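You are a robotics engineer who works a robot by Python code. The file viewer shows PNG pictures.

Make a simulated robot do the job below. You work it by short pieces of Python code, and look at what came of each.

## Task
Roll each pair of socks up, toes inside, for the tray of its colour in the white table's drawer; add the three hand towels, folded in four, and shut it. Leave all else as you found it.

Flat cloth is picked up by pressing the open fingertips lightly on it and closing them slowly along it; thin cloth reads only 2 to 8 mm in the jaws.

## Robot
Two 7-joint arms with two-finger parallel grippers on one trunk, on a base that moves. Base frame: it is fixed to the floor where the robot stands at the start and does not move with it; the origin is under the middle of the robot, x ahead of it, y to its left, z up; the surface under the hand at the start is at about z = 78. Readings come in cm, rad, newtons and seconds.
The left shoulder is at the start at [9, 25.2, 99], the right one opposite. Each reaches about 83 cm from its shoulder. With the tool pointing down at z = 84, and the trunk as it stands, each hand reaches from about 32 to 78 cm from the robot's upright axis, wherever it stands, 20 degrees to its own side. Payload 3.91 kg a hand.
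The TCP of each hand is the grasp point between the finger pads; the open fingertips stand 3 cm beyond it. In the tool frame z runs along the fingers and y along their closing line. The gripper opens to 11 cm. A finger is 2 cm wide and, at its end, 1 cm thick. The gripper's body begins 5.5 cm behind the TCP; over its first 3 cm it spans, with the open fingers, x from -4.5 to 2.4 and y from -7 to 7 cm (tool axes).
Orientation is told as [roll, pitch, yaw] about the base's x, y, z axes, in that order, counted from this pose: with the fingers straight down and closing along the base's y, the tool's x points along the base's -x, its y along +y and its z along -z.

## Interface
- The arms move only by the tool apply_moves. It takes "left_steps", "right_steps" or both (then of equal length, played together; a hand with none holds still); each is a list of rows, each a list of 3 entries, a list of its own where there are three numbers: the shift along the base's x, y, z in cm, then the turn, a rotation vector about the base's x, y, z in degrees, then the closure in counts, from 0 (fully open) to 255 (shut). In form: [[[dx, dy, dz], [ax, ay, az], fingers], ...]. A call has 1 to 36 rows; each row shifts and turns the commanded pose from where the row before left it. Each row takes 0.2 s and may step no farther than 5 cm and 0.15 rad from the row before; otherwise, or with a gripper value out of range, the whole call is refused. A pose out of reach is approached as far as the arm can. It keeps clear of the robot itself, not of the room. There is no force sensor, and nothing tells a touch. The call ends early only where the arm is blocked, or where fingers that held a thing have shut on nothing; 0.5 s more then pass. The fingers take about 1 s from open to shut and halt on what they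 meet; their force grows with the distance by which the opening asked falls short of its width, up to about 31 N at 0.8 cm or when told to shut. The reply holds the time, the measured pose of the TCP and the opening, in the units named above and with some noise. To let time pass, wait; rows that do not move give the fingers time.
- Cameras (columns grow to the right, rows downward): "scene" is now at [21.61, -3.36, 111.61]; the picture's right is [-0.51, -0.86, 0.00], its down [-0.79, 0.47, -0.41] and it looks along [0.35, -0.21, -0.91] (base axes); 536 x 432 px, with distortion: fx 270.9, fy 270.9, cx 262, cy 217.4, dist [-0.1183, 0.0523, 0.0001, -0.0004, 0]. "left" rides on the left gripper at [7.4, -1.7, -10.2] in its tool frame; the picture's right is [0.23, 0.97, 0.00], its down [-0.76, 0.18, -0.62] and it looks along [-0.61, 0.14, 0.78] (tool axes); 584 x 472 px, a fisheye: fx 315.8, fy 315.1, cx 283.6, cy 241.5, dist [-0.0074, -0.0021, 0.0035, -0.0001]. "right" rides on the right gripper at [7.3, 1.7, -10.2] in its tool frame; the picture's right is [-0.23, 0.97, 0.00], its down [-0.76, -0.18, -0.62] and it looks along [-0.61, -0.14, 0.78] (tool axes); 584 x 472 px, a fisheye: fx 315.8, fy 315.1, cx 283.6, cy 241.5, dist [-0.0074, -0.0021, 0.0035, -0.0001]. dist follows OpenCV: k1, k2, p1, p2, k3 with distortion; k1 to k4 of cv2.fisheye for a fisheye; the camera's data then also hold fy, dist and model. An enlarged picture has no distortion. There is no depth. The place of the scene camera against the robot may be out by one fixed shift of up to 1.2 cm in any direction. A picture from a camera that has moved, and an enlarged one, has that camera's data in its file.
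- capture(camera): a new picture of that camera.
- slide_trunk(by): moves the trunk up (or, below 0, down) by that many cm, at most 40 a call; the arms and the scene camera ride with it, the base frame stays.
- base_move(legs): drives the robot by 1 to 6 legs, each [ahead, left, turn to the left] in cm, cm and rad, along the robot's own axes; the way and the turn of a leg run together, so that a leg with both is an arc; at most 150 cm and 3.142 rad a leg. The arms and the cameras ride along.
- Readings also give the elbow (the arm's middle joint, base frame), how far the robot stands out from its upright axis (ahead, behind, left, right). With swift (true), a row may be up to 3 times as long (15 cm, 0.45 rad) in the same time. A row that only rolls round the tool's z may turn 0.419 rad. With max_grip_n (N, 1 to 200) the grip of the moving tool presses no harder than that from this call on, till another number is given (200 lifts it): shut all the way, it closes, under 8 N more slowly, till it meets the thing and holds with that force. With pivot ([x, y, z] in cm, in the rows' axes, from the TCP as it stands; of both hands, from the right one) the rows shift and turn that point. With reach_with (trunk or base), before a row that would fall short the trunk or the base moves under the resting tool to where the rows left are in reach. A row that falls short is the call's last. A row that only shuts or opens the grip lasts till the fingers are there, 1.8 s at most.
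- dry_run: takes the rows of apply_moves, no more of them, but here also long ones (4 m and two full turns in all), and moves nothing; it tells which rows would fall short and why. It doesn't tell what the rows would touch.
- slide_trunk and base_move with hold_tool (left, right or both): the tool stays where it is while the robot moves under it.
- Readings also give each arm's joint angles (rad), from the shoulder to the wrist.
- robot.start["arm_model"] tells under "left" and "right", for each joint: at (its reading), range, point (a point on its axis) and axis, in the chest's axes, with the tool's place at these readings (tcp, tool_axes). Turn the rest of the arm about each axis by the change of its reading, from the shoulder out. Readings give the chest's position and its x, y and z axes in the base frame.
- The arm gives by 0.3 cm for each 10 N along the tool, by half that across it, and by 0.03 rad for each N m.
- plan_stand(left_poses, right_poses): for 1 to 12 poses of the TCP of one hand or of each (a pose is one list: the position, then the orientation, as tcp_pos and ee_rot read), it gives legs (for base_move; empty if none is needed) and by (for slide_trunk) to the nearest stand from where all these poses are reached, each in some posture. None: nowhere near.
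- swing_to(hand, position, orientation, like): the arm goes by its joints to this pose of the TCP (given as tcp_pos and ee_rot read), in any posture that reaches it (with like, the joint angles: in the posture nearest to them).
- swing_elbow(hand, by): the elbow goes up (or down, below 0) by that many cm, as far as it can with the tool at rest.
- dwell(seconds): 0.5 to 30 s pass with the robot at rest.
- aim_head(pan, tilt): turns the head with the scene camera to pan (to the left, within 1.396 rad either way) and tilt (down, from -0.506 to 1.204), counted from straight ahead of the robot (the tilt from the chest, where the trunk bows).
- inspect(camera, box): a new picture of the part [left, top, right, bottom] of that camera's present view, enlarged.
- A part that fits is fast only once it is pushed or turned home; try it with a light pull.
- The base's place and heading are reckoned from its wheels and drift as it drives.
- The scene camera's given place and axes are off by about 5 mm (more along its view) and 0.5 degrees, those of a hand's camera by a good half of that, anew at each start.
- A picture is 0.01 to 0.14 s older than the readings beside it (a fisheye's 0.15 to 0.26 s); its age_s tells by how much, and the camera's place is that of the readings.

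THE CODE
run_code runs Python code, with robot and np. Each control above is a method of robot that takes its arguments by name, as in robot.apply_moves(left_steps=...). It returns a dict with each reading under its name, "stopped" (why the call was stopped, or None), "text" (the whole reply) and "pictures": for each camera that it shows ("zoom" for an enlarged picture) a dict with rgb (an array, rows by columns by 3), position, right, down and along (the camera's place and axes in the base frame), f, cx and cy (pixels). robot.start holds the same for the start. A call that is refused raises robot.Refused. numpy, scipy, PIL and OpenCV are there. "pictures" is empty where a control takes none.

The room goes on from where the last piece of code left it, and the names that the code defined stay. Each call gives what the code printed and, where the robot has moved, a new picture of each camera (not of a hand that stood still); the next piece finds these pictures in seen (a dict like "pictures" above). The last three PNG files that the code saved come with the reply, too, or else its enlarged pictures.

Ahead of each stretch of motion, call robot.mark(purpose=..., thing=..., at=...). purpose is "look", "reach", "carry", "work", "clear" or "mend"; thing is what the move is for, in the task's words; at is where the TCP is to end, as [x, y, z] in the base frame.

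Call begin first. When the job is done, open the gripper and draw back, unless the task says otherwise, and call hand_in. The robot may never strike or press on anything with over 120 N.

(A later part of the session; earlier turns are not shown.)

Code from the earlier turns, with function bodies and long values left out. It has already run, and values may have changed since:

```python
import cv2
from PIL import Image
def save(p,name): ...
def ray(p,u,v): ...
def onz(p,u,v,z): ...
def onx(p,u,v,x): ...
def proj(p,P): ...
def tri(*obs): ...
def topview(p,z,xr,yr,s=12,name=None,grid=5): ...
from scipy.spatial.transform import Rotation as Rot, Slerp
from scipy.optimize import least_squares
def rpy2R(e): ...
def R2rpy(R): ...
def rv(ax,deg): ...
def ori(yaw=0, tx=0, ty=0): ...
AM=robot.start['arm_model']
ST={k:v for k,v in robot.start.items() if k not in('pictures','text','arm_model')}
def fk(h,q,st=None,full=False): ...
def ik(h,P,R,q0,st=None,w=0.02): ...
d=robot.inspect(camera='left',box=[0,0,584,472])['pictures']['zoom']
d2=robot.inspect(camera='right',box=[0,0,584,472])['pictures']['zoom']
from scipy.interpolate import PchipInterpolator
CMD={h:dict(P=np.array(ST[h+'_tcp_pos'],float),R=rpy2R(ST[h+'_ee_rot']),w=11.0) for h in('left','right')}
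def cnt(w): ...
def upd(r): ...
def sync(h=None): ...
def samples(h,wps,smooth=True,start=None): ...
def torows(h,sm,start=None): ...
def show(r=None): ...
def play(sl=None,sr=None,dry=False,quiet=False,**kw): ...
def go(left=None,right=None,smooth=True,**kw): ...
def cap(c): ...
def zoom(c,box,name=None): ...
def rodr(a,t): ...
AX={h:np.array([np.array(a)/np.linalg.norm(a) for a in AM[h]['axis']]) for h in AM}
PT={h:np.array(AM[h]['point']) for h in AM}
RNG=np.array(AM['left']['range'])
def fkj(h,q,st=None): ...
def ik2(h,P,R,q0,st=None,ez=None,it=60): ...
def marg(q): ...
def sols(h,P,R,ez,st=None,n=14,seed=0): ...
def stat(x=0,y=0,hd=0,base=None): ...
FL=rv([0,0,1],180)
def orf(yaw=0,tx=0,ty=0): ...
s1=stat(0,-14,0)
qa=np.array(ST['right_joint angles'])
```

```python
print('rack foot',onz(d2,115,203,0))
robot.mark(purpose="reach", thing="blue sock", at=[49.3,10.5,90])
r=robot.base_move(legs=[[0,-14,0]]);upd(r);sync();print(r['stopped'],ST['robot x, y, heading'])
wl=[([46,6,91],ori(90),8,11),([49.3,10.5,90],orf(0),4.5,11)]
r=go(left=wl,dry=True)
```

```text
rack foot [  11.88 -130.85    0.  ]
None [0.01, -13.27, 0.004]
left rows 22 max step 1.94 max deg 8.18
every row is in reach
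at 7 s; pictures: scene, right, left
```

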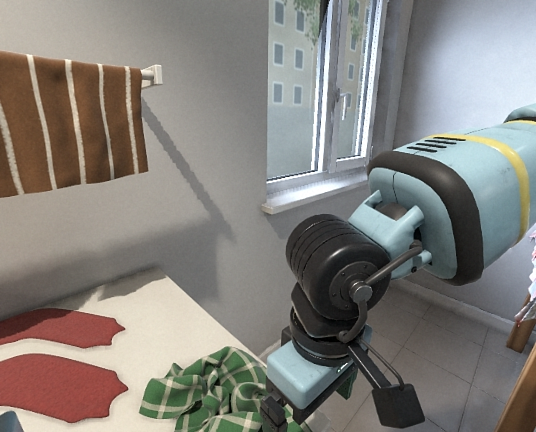

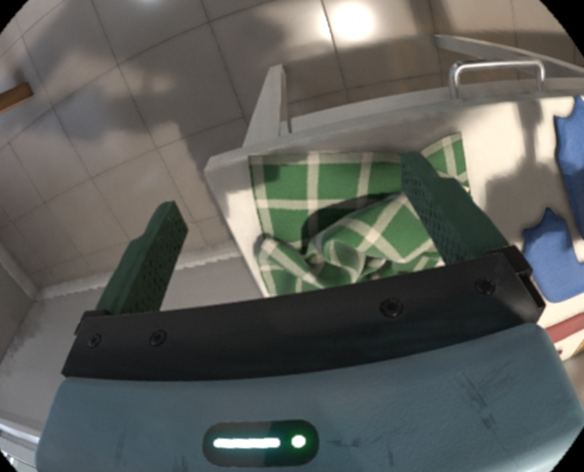

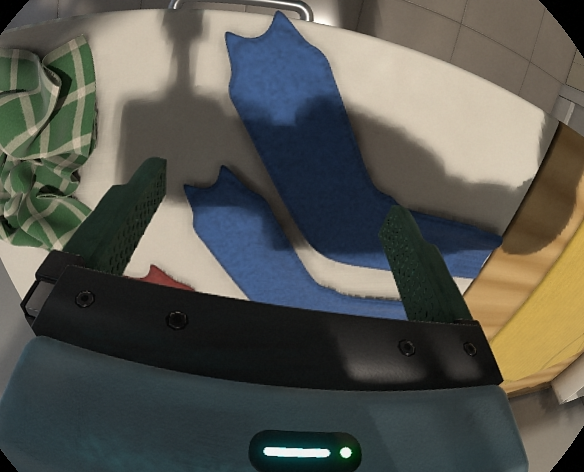

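```python
L1,R1=seen['left'],seen['right']
print(tri((L1,278,12),(R1,579,97)),tri((L1,226,32),(R1,555,116)),tri((L1,223,166),(R1,548,208)),tri((L1,184,185),(R1,523,222)))
print('towel corner',tri((L1,86,37),(R1,462,132)))
go(left=wl)
r=robot.aim_head(pan=0.1,tilt=0.85);upd(r)
S3=cap('scene');L2=cap('left')
topview(S3,78.3,(28,100),(-48,24),12,'t1.png');
topview(L2,78.3,(28,70),(-25,24),16,'t2.png');
zoom('left',[0,0,584,472],'z1.png');
```

```text
(array([ 34.53, -12.1 ,  79.09]), [0.18, 0.18]) (array([ 36.4 , -15.03,  78.89]), [0.11, 0.11]) (array([ 46.12, -13.61,  78.91]), [0.08, 0.08]) (array([ 48.07, -16.43,  78.59]), [0.34, 0.34])
towel corner (array([ 37.17, -25.19,  79.24]), [0.02, 0.02])
left [49.31 10.48 90.  ] err [ 0.01 -0.02  0.  ] rot err [0.11 0.   0.21] w 4.5 q [ 2.43  0.88 -1.55  1.92 -1.37  1.71  1.06] elb [31.81, 35.4, 104.31]
right [ 35.72 -38.26  89.09] err [ 0.   -0.06 -0.01] rot err [ 0.11 -0.   -0.  ] w 11.0 q [ 0.26  2.32  0.57  2.42 -1.03  1.12 -2.05] elb [20.2, -61.99, 120.2]
t 11.7 base [0.01, -13.3, 0.004] chest [7.34, -13.55, 100.13]
at 13 s; pictures: scene, left, t1.png, t2.png, z1.png
```

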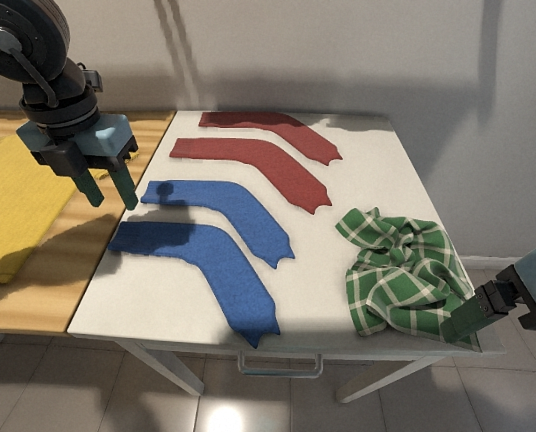

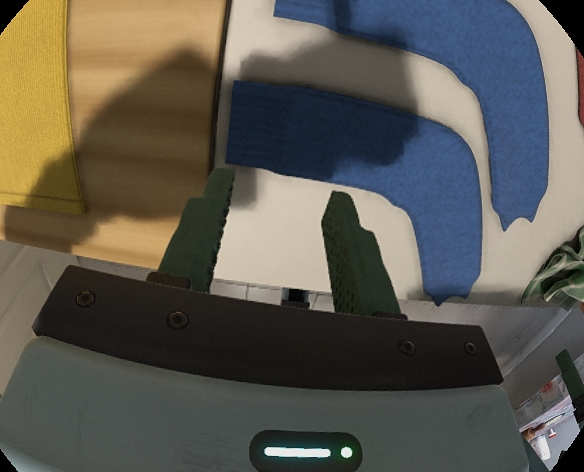

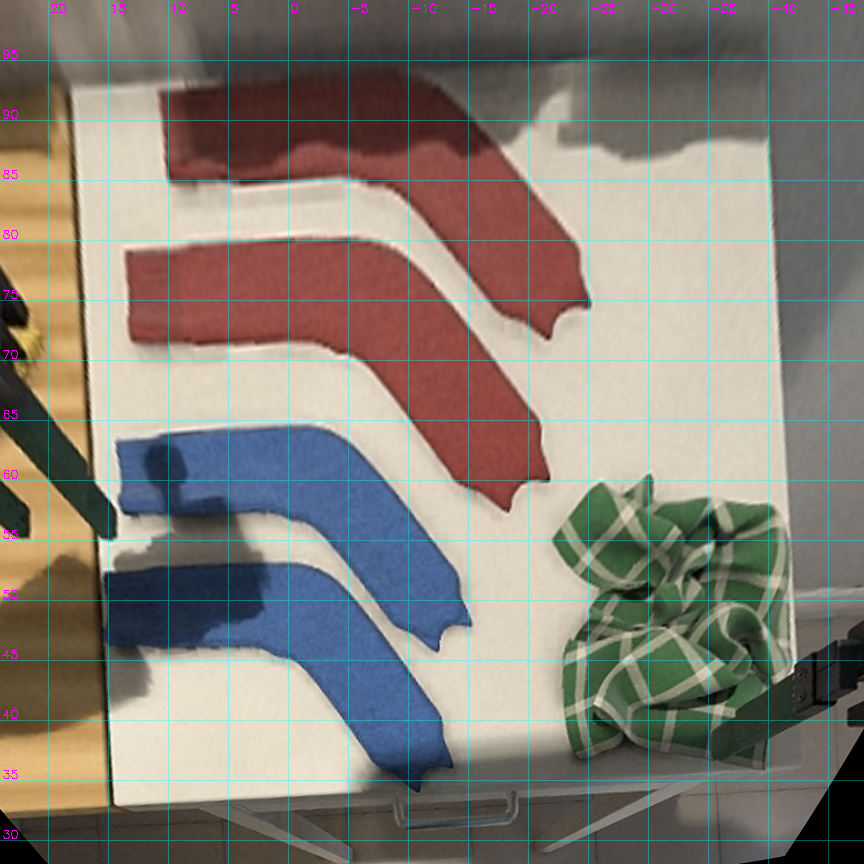

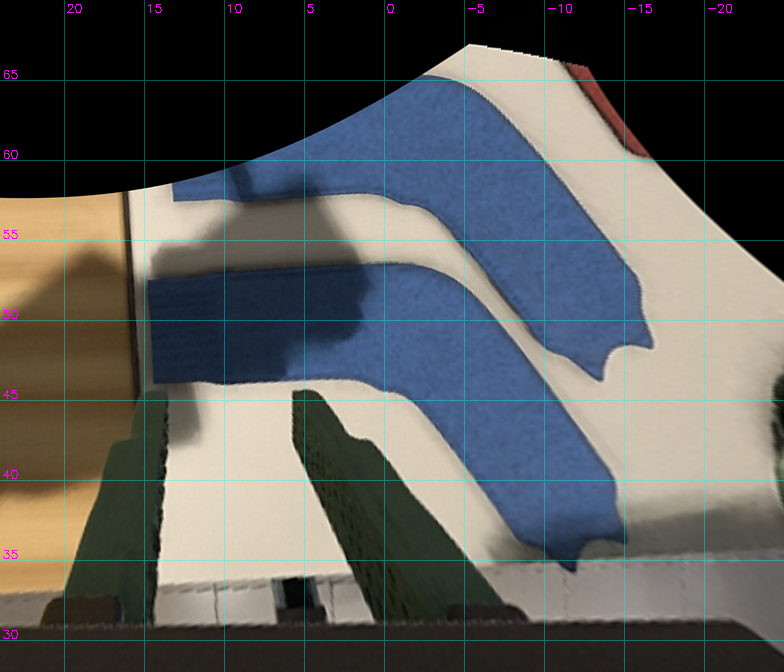

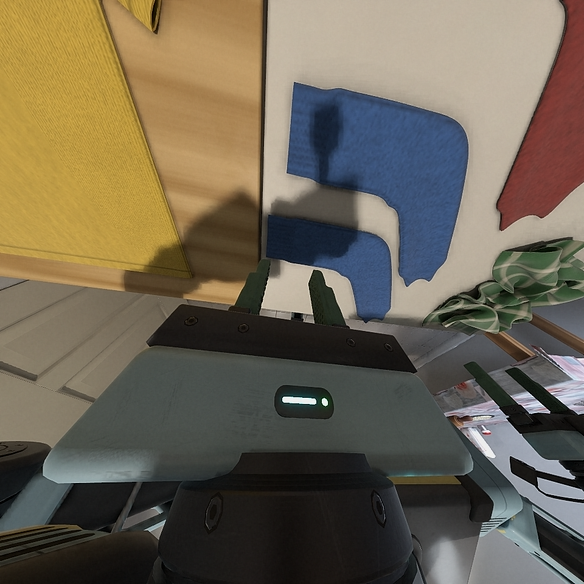

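```python
def crop(p,box,s,name):
    im=Image.fromarray(np.asarray(p['rgb'])).crop(box);im=im.resize((im.width*s,im.height*s),Image.BICUBIC)
    a=np.array(im)
    for u in range((box[0]//20+1)*20,box[2],20):
        x=int((u-box[0]+.5)*s);cv2.line(a,(x,0),(x,8),(255,255,0),1);cv2.putText(a,str(u),(x+2,18),0,.4,(255,255,0),1)
    for v in range((box[1]//20+1)*20,box[3],20):
        y=int((v-box[1]+.5)*s);cv2.line(a,(0,y),(8,y),(255,255,0),1);cv2.putText(a,str(v),(10,y+4),0,.4,(255,255,0),1)
    Image.fromarray(a).save(name)
pts={'t1a':[(L1,278,11),(R1,579,96),(L2,439,306),(S3,255,349)],
't1b':[(L1,225,32),(R1,555,115),(L2,466,298),(S3,280,335)],
't2a':[(L1,223,165),(R1,548,207),(L2,504,231),(S3,276,269)],
't2b':[(L1,183,185),(R1,523,222),(L2,531,223),(S3,295,258)],
'c1n':[(L1,503,238),(L2,225,163),(S3,109,250)],
'c1f':[(L1,478,279),(L2,233,80),(S3,120,222)],
'tw':[(L1,86,37),(R1,462,132),(S3,360,337)]}
for k,o in pts.items():
    print(k,'LL',tri(*[x for x in o if x[0] is L1 or x[0] is L2]) if k!='tw' else '', 'all hand',tri(*o[:-1]))
X={k:tri(*o[:-1])[0] for k,o in pts.items()}
def f(x):
    p=dict(S3);p['position']=S3['position']+x[:3]
    Q=Rot.from_rotvec(x[3:]).as_matrix()
    for a in('right','down','along'):p[a]=Q@S3[a]
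    return np.r_[np.concatenate([proj(p,X[k])[0]-o[-1][1:] for k,o in pts.items()]),x[:3]/0.8,x[3:]/0.008]
s=least_squares(f,np.zeros(6));print(s.x[:3],np.degrees(s.x[3:]),s.fun)
```

```text
t1a LL (array([ 34.23, -12.08,  78.27]), [0.02, 0.02]) all hand (array([ 34.48, -11.9 ,  78.69]), [0.28, 0.25, 0.19])
t1b LL (array([ 36.27, -15.11,  78.4 ]), [0.06, 0.06]) all hand (array([ 36.39, -14.96,  78.66]), [0.16, 0.13, 0.14])
t2a LL (array([ 46.21, -13.63,  78.27]), [0.05, 0.05]) all hand (array([ 46.23, -13.47,  78.55]), [0.19, 0.17, 0.14])
t2b LL (array([ 48.33, -16.53,  78.64]), [0.12, 0.12]) all hand (array([ 48.15, -16.48,  78.55]), [0.33, 0.4, 0.09])
c1n LL (array([46.31, 14.31, 78.78]), [0.06, 0.06]) all hand (array([46.31, 14.31, 78.78]), [0.06, 0.06])
c1f LL (array([52.41, 14.92, 78.6 ]), [0.16, 0.16]) all hand (array([52.41, 14.92, 78.6 ]), [0.16, 0.16])
tw LL  all hand (array([ 37.17, -25.19,  79.24]), [0.02, 0.02])
[ 0.4  -1.29  0.83] [0.11 0.15 0.67] [ 0.35 -1.35  0.6   0.41 -0.44  0.34  0.73  2.46 -1.85 -0.17  0.35  0.08  0.19 -1.47  0.5  -1.61  1.04  0.25  0.33  1.45]
at 13 s; pictures: none, as the robot has not moved
```

```python
SOFF=np.array([0.4,-1.1,0.6])
def fix(p):
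    p=dict(p);p['position']=np.array(p['position'])+SOFF;return p
def scn(): return fix(cap('scene'))
def swing(h,P,R,like=None):
    a=dict(hand=h,position=[float(x) for x in P],orientation=[float(x) for x in R2rpy(R)])
    if like is not None:a['like']=[float(x) for x in like]
    r=robot.swing_to(**a);upd(r);CMD[h]['P']=np.array(P,float);CMD[h]['R']=R
    if r['stopped']:print(r['text']);sync(h)
    show();return r
robot.mark(purpose="reach", thing="blue sock", at=[38.65,-10.8,81.4])
q=[x for x in sols('right',[38.65,-10.8,95],ori(-51.7),108) if x[5]>0 and x[1]<1.57][0];print(q)
swing('right',[38.65,-10.8,95],ori(-51.7),q)
R2=cap('right')
go(left=[([49.45,10.9,83],None,4.0,7)],right=[([38.65,-10.8,83],None,4.0,7)])
L3,R3=cap('left'),cap('right')
topview(R3,78.5,(30,56),(-24,4),28,'t1.png',grid=2);
topview(L3,78.5,(38,62),(-6,22),28,'t2.png',grid=2);
```

```text
[ 2.46  0.16 -1.36  1.85 -1.25  1.74 -0.49]
Traceback (most recent call last):
  File "code14", line 13, in <module>
    swing('right',[38.65,-10.8,95],ori(-51.7),q)
    ~~~~~^^^^^^^^^^^^^^^^^^^^^^^^^^^^^^^^^^^^^^^
  File "code14", line 8, in swing
    r=robot.swing_to(**a);upd(r);CMD[h]['P']=np.array(P,float);CMD[h]['R']=R
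Refused: it found no way there; nothing moved
at 13 s; pictures: scene
```

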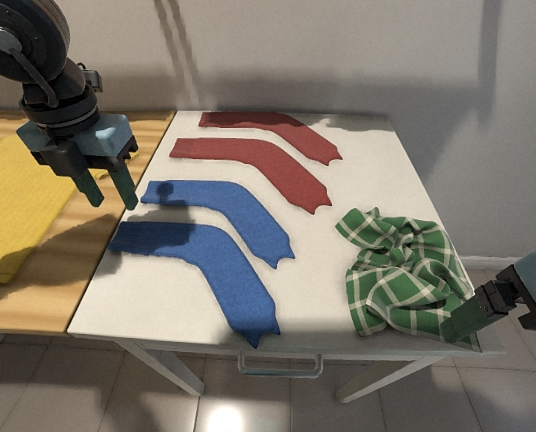

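```python
for P,R in [([38.65,-10.8,95],ori(-51.7)),([38.65,-10.8,81.4],ori(-51.7)),([38.65,-10.8,81.4],orf(-51.7)),([44,-18,93],ori(-51.7)),([55,-12,90],ori(-51.7))]:
    print(P,R2rpy(R),robot.plan_stand(right_poses=[list(P)+[float(x) for x in R2rpy(R)]])['text'].replace('\n',' '))
    sm=samples('right',[(P,R,None,1)])
    print('   ',robot.dry_run(right_steps=torows('right',sm))['text'])
```

```text
[38.65, -10.8, 95] [ 0.   0.  -0.9] legs: [] by: 0.0
    right hand would fall short: row 1 (row 1: joint 2 at its end (1 is at the shoulder); short by 13.1 cm and 0.401 rad; another posture of the arm reaches the last pose; with reach_with the robot looks for a place from which the rows are in reach)
[38.65, -10.8, 81.4] [ 0.   0.  -0.9] legs: [] by: 0.0
    right hand would fall short: row 1 (row 1: joint 2 at its end (1 is at the shoulder); short by 13.2 cm and 0.401 rad; another posture of the arm reaches the last pose; with reach_with the robot looks for a place from which the rows are in reach)
[38.65, -10.8, 81.4] [0.   0.   2.24] legs: [] by: 0.0
    right hand would fall short: row 1 (row 1: joint 2 at its end (1 is at the shoulder); short by 13.3 cm and 1.03 rad; another posture of the arm reaches the last pose; with reach_with the robot looks for a place from which the rows are in reach)
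[44, -18, 93] [ 0.   0.  -0.9] legs: [] by: 0.0
    right hand would fall short: row 1 (row 1: joint 2 at its end (1 is at the shoulder); short by 6.5 cm and 0.262 rad; another posture of the arm reaches the last pose; with reach_with the robot looks for a place from which the rows are in reach)
[55, -12, 90] [ 0.   0.  -0.9] legs: [[7.5, 0.0, 0.0]] by: 0.0
    right hand would fall short: row 1 (row 1: joint 2 at its end (1 is at the shoulder); short by 15.7 cm and 0.436 rad; another posture of the arm reaches the last pose; with reach_with the robot looks for a place from which the rows are in reach)
at 13 s; pictures: scene
```

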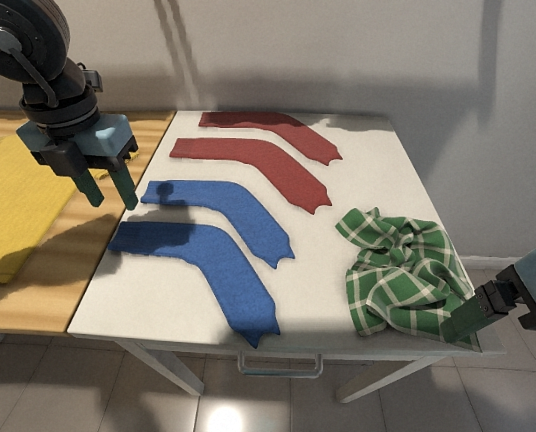

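```python
done=False
for P,ez in [([41,-14,92],106),([44,-22,93],106),([44,-30,94],106),([45,-38,95],106)]:
    q=[x for x in sols('right',P,ori(-51.7),ez) if x[5]>0 and x[1]<1.57][0]
    try:
        swing('right',P,ori(-51.7),q);print('ok',P,q);done=True;break
    except robot.Refused as e: print(P,e)
```

```text
[41, -14, 92] it found no way there; nothing moved
left [49.29 10.45 90.04] err [-0.01 -0.05  0.04] rot err [ 0.11 -0.   -0.03] w 4.5 q [ 2.43  0.88 -1.54  1.92 -1.37  1.71  1.06] elb [31.81, 35.4, 104.31]
right [ 44.03 -22.03  93.01] err [ 0.03 -0.03  0.01] rot err [ 0.16 -0.02 -0.1 ] w 11.0 q [ 2.39  0.49 -1.37  1.95 -1.31  1.77 -0.73] elb [39.2, -51.79, 104.99]
t 19.6 base [0.01, -13.31, 0.004] chest [7.36, -13.54, 100.08]
ok [44, -22, 93] [ 2.42  0.49 -1.41  1.95 -1.29  1.74 -0.74]
at 20 s; pictures: scene, right
```

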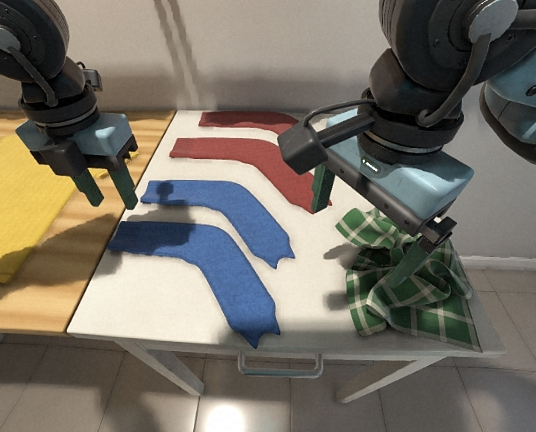

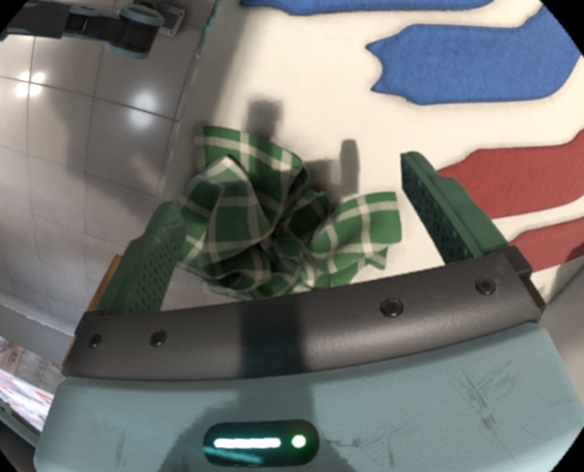

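```python
R2=seen['right']
go(left=[([49.45,10.9,83],None,4.0,7)],right=[([39.5,-12.5,89],None,6.0,3),([38.65,-10.8,83],None,4.0,4)])
L3,R3=cap('left'),cap('right')
topview(R3,78.5,(30,56),(-24,4),28,'t1.png',grid=2);
topview(L3,78.5,(38,62),(-6,22),28,'t2.png',grid=2);
```

```text
left [49.48 10.85 83.  ] err [ 0.03 -0.05  0.  ] rot err [ 0.23 -0.   -0.03] w 4.19 q [ 2.3   0.9  -1.61  1.96 -1.5   1.59  1.05] elb [31.7, 36.03, 101.28]
right [ 38.6  -10.86  83.  ] err [-0.05 -0.06  0.  ] rot err [-0.09 -0.07  0.31] w 4.03 q [ 2.26  0.17 -1.54  1.96 -1.5   1.59 -0.46] elb [42.22, -41.49, 101.19]
t 21.3 base [0.01, -13.3, 0.004] chest [7.31, -13.53, 100.34]
at 21 s; pictures: scene, right, left, t1.png, t2.png
```

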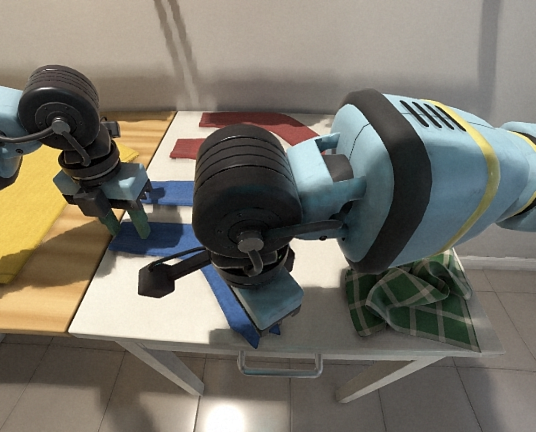

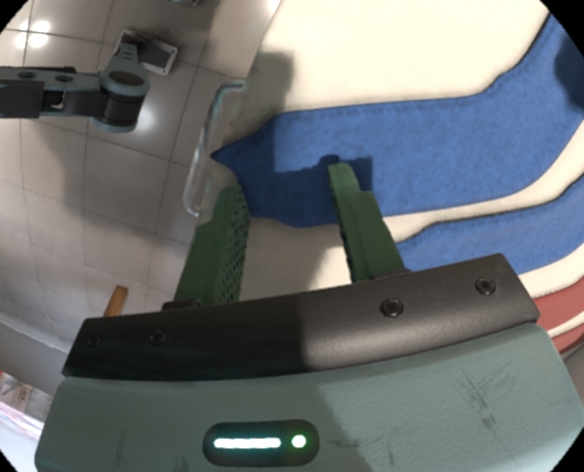

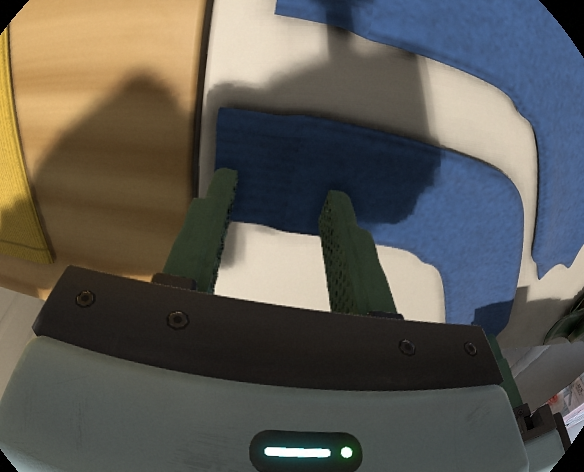

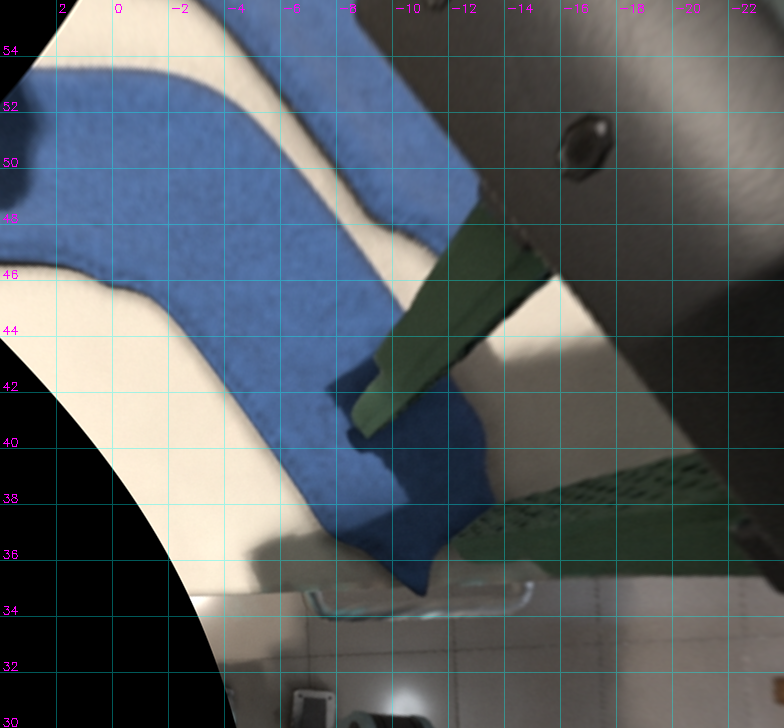

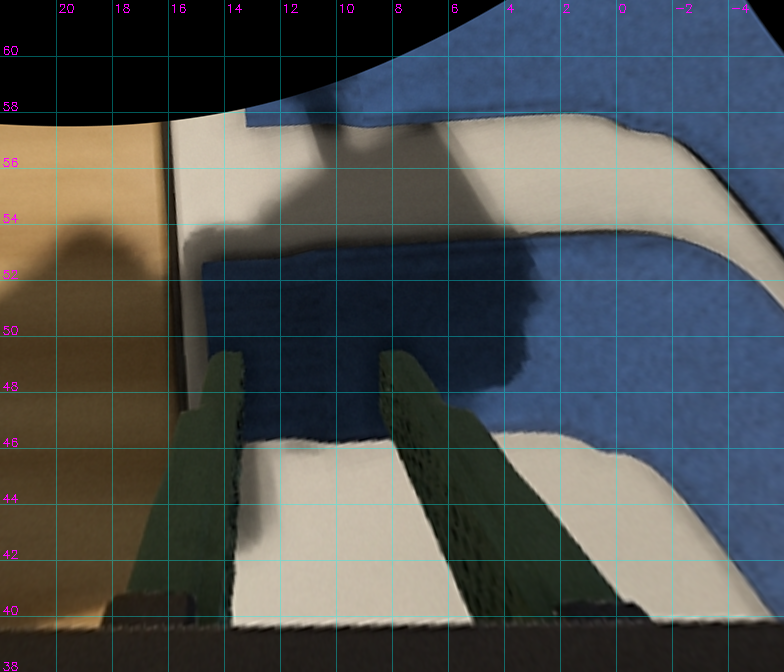

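```python
go(left=[([49.5,10.9,81.7],None,4.0,3)],right=[([39.05,-10.15,81.7],None,4.0,3)])
zoom('left',[190,120,390,260],'z1.png');zoom('right',[190,110,400,260],'z2.png');
```

```text
left [49.45 10.8  81.7 ] err [-0.05 -0.1   0.  ] rot err [ 0.23 -0.   -0.09] w 4.19 q [ 2.28  0.9  -1.61  1.96 -1.52  1.57  1.05] elb [31.71, 36.0, 100.69]
right [ 38.99 -10.18  81.68] err [-0.06 -0.03 -0.02] rot err [-0.09 -0.07  0.31] w 4.03 q [ 2.24  0.15 -1.56  1.93 -1.53  1.58 -0.47] elb [42.29, -40.81, 100.4]
t 22.4 base [0.01, -13.31, 0.004] chest [7.31, -13.54, 100.34]
at 22 s; pictures: scene, right, left, z1.png, z2.png
```

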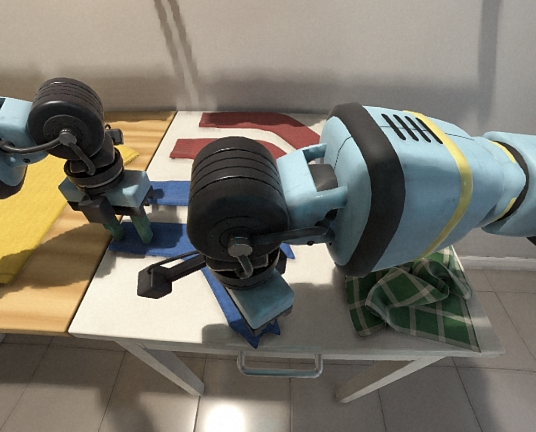

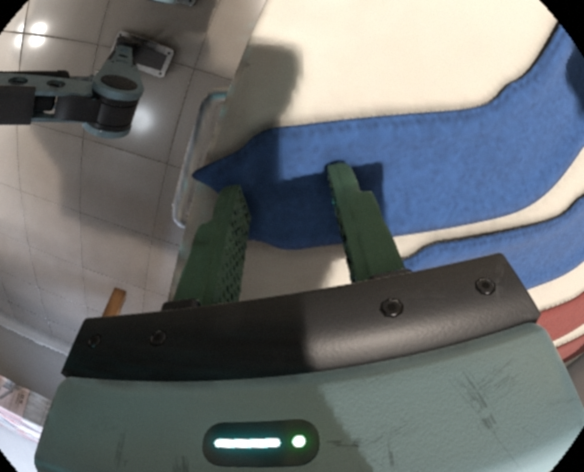

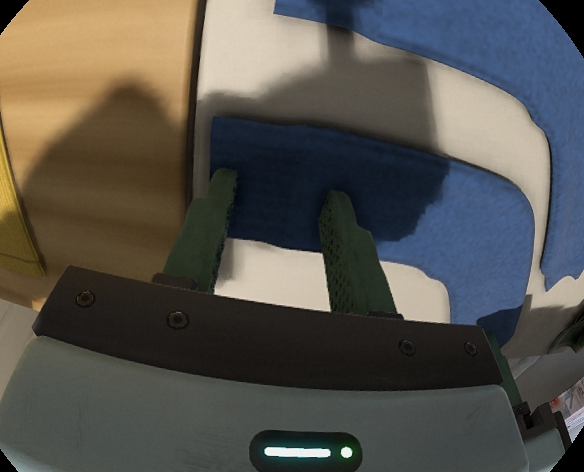

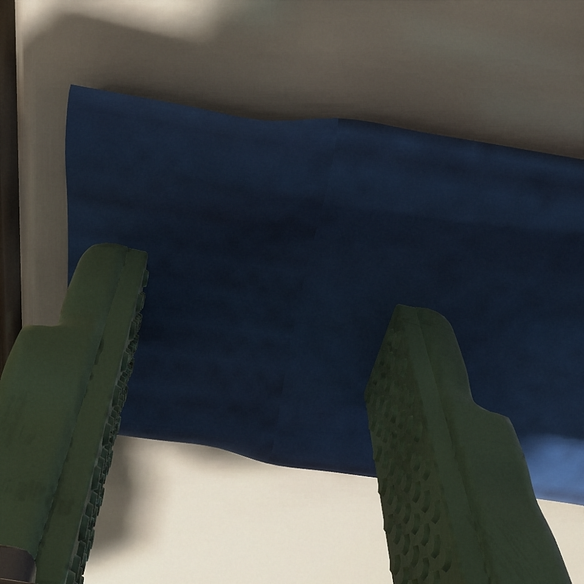

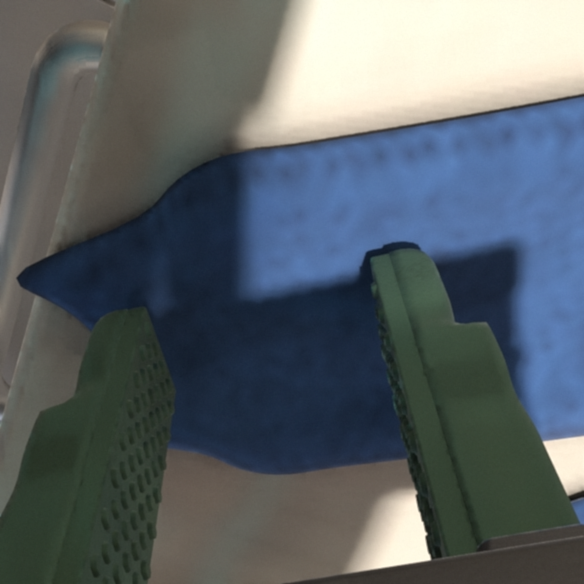

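```python
go(left=[([49.5,10.8,81.2],None,4.0,2)],right=[([39.25,-10.0,81.2],None,4.0,2)])
zoom('left',[190,120,390,260],'z1.png');zoom('right',[190,110,400,260],'z2.png');
```

```text
left [49.49 10.73 81.31] err [-0.01 -0.07  0.11] rot err [ 0.23 -0.11 -0.03] w 4.01 q [ 2.27  0.9  -1.62  1.96 -1.53  1.56  1.06] elb [31.8, 36.02, 100.49]
right [ 39.2  -10.02  81.21] err [-0.05 -0.02  0.01] rot err [-0.09 -0.07  0.31] w 4.03 q [ 2.23  0.15 -1.57  1.92 -1.54  1.57 -0.47] elb [42.31, -40.71, 100.12]
t 23.3 base [0.01, -13.3, 0.004] chest [7.29, -13.54, 100.35]
at 23 s; pictures: scene, right, left, z1.png, z2.png
```

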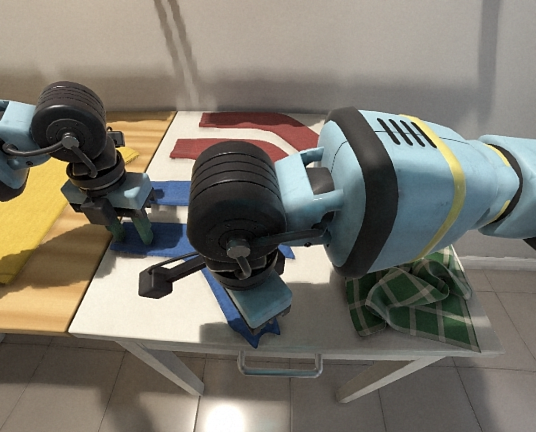

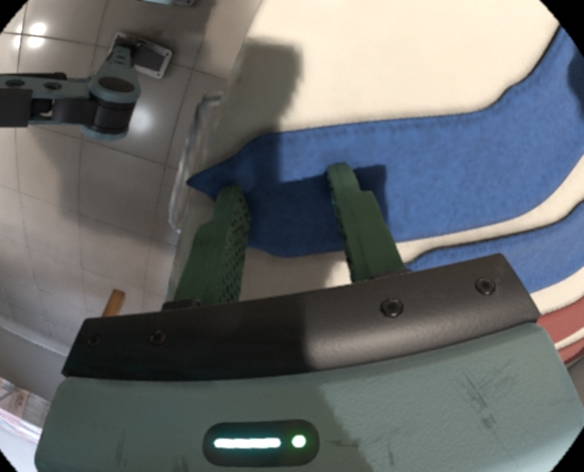

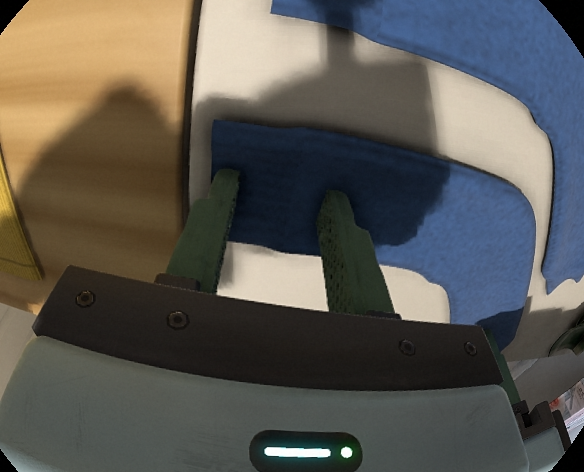

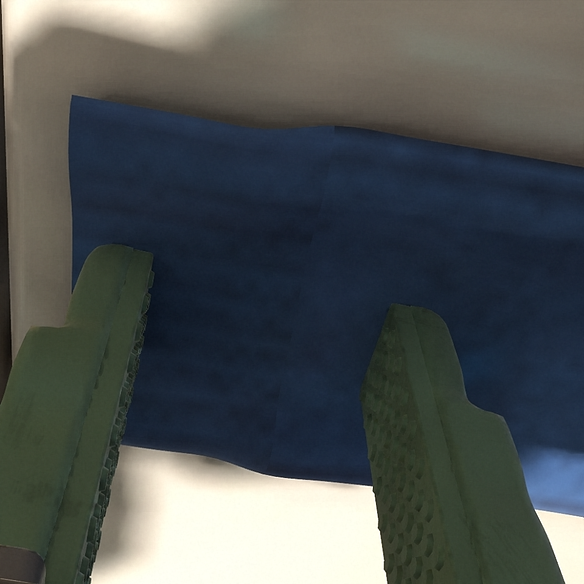

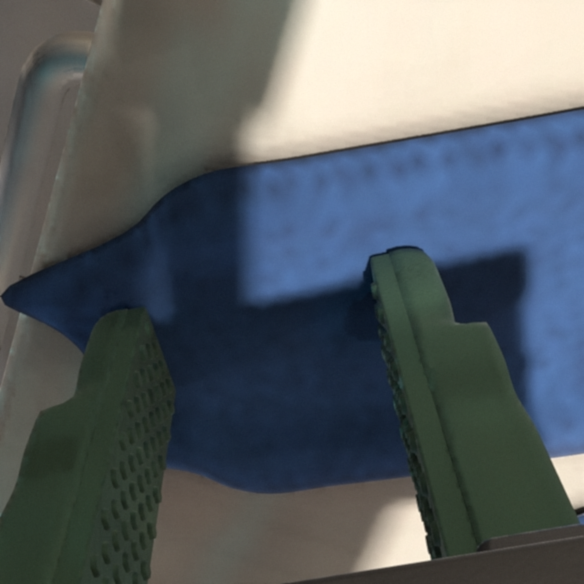

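```python
def dirv(deg): return np.array([np.cos(np.radians(deg)),np.sin(np.radians(deg)),0])
fd=dirv(38.3)
pl=np.array([49.5,10.8,81.15]);pr=np.array([39.25,-10.0,80.9])
go(left=[(pl,None,4.0,1),(pl+[0,-1.7,0],None,0,8),(None,None,0,2)],right=[(pr,None,4.0,1),(pr+1.7*fd,None,0,8),(None,None,0,2)],smooth=False)
zoom('left',[190,120,390,260],'z1.png');zoom('right',[190,110,400,260],'z2.png');
```

```text
left [49.49  9.07 81.3 ] err [-0.01 -0.03  0.15] rot err [ 0.29 -0.23 -0.09] w 0.31 q [ 2.26  0.86 -1.61  1.96 -1.54  1.56  1.1 ] elb [32.81, 34.9, 100.51]
right [40.58 -9.05 81.02] err [-0.   -0.1   0.12] rot err [ 0.07 -0.09 -0.21] w 0.31 q [ 2.23  0.13 -1.57  1.85 -1.55  1.57 -0.51] elb [42.4, -39.9, 99.91]
t 25.6 base [0.01, -13.31, 0.004] chest [7.28, -13.54, 100.35]
at 26 s; pictures: scene, right, left, z1.png, z2.png
```

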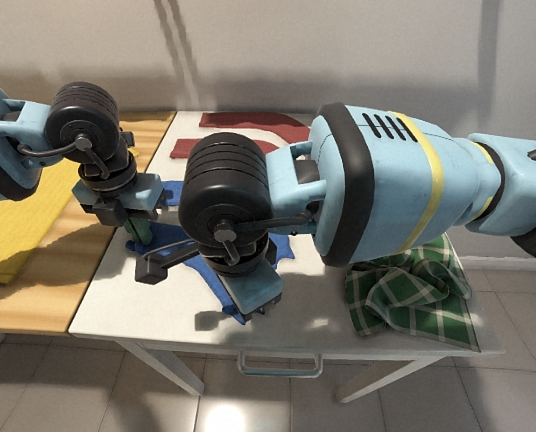

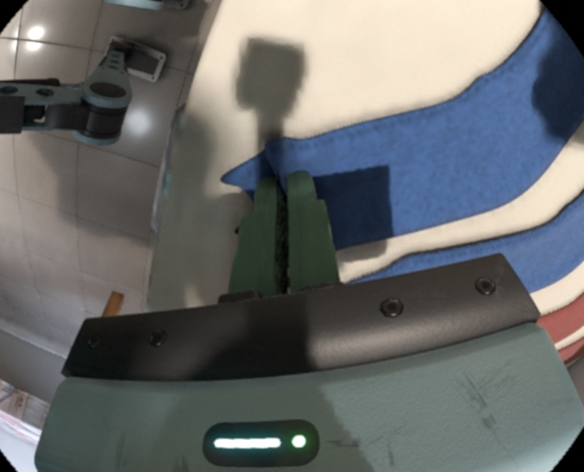

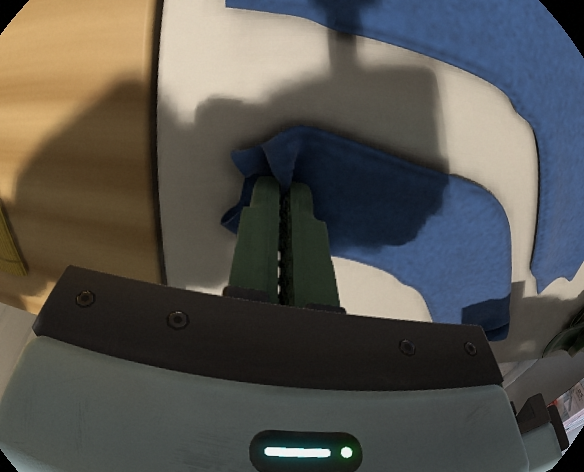

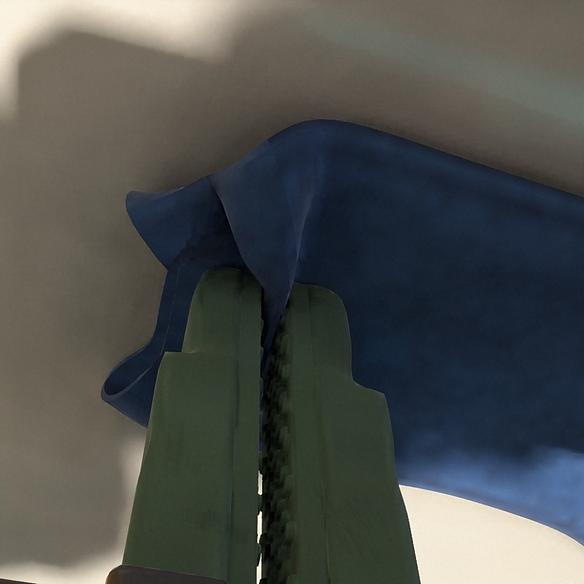

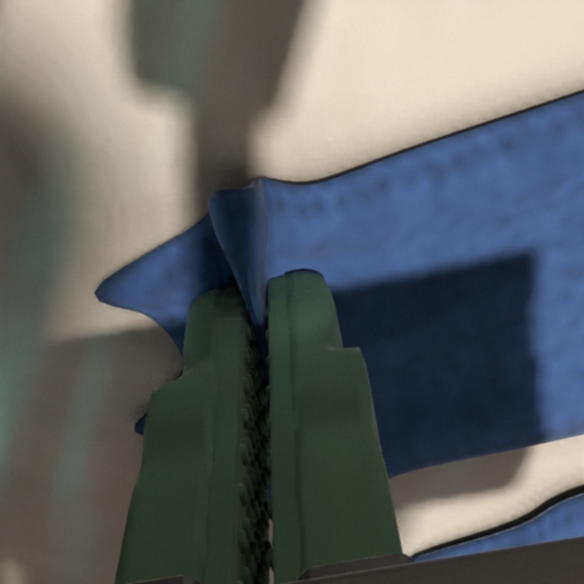

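```python
robot.mark(purpose="carry", thing="blue sock", at=[60.6,7.85,81.7])
pl=CMD['left']['P'].copy();pr=CMD['right']['P'].copy()
TL=pl+[11.1,-1.25,0];TR=pr+[11.85,-1.5,0]
go(left=[(pl+[1,0,7],None,0,4),(TL+[-3,0,10],None,0,5)],right=[(pr+[1,0,7],None,0,4),(TR+[-3,0,10],None,0,5)])
```

```text
left [57.57  7.81 91.13] err [-0.03 -0.04 -0.02] rot err [ 0.23 -0.   -0.09] w 0.31 q [ 2.41  0.65 -1.55  1.54 -1.41  1.72  0.9 ] elb [36.41, 29.61, 105.11]
right [ 49.48 -10.54  90.88] err [ 0.05 -0.09 -0.02] rot err [ 0.11 -0.14 -0.21] w 0.31 q [ 2.37  0.13 -1.45  1.53 -1.42  1.72 -0.82] elb [41.91, -40.1, 104.88]
t 28.1 base [-0.0, -13.3, 0.004] chest [7.29, -13.52, 100.34]
at 28 s; pictures: scene, right, left
```

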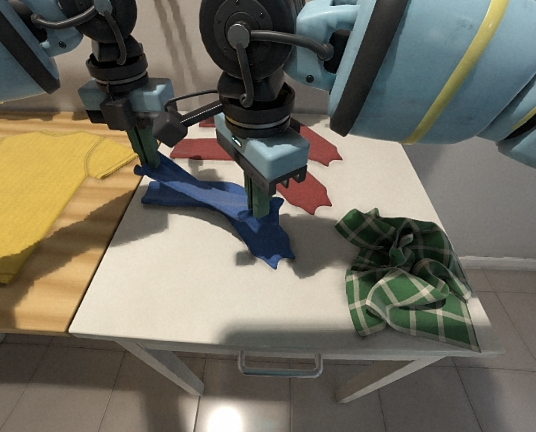

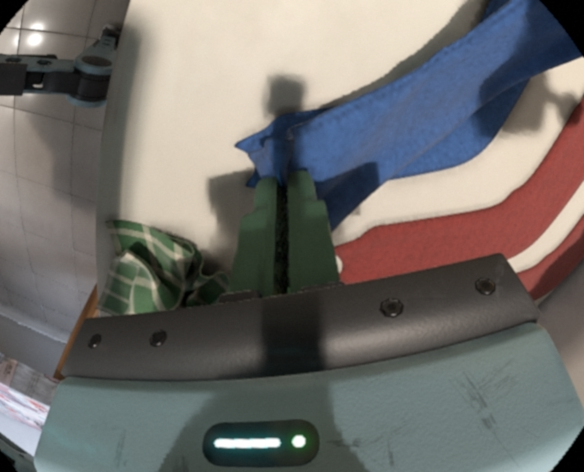

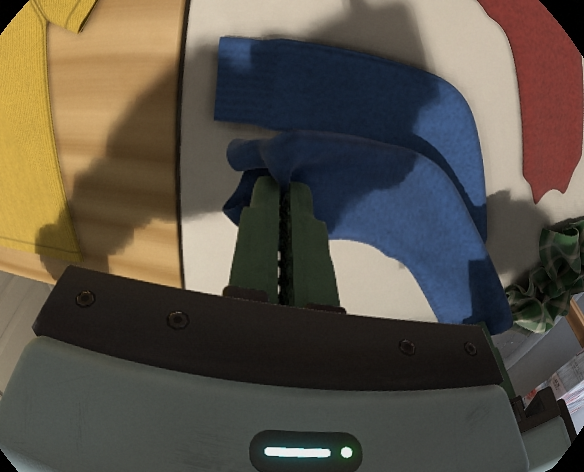

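```python
L4,R4,S4=cap('left'),cap('right'),scn()
crop(L4,(200,20,560,340),3,'z1.png');crop(R4,(220,0,584,250),3,'z2.png');zoom('scene',[120,130,320,280],'z3.png');
```

```text
at 28 s; pictures: z1.png, z2.png, z3.png
```

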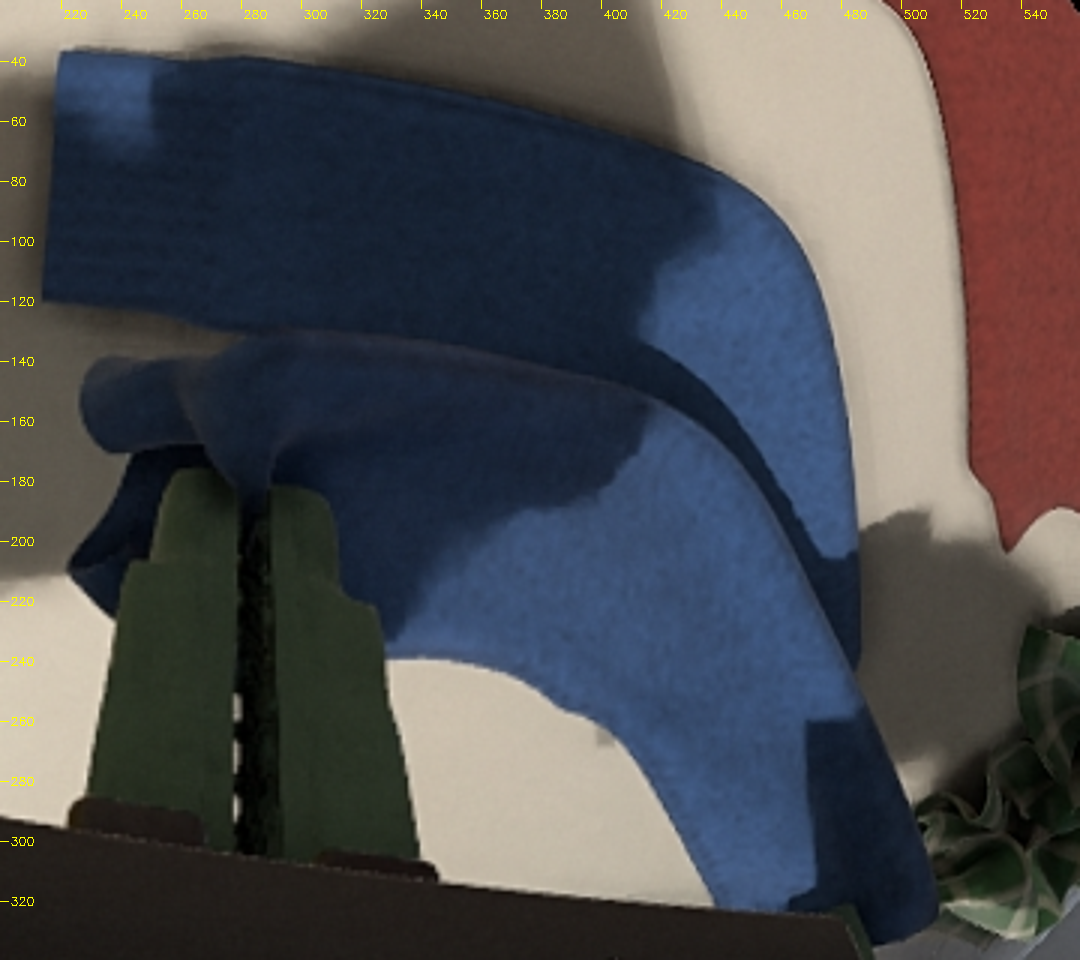

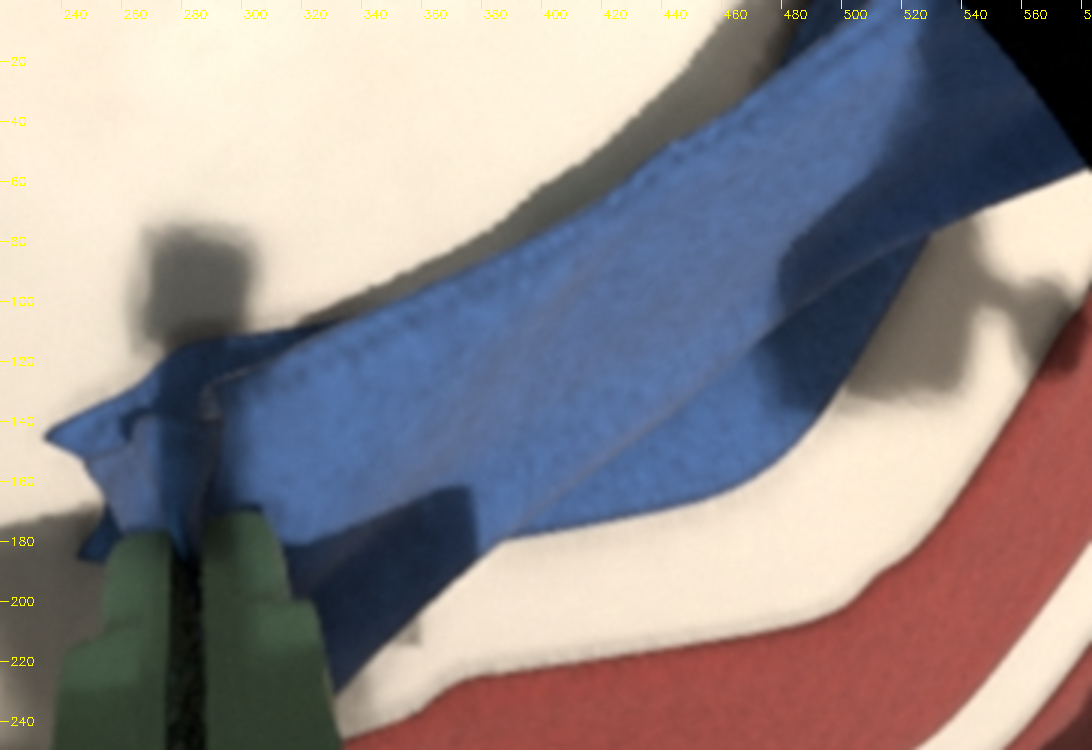

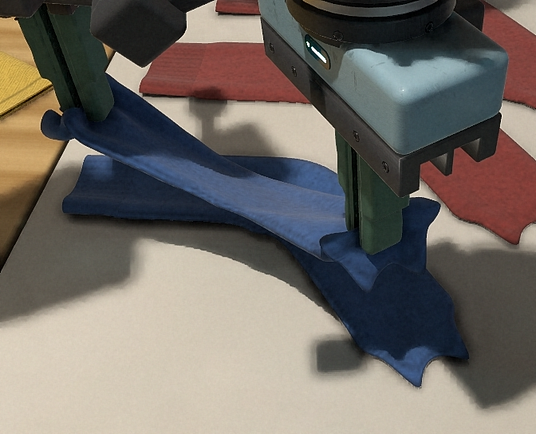

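```python
n=np.array([0.897,-0.443,0]);Z=np.array([0,0,1.])
def laydown(T): return [(T+4.3*n+8.5*Z,None,0,4),(T+3.8*n+6.3*Z,None,0,2),(T+1.8*n+4.2*Z,None,0,3),(T+0.5*n+2.2*Z,None,0,2),(T+0.7*Z,None,0,2)]
go(left=laydown(TL),right=laydown(TR))
L5,R5=cap('left'),cap('right')
topview(R5,78.7,(42,68),(-22,6),28,'t1.png',grid=2);
topview(L5,78.7,(44,70),(-18,18),24,'t2.png',grid=2);
```

```text
left [60.61  7.8  81.85] err [ 0.01 -0.05 -0.  ] rot err [-0.23  0.   -0.09] w 0.31 q [ 2.27  0.62 -1.63  1.45 -1.51  1.56  0.83] elb [37.71, 28.51, 100.89]
right [ 52.4  -10.43  81.6 ] err [-0.03  0.02 -0.  ] rot err [ 0.02 -0.21 -0.21] w 0.31 q [ 2.22  0.12 -1.54  1.46 -1.56  1.6  -0.9 ] elb [42.41, -39.6, 99.69]
t 31.1 base [0.01, -13.31, 0.004] chest [7.34, -13.56, 100.24]
at 31 s; pictures: scene, right, left, t1.png, t2.png
```

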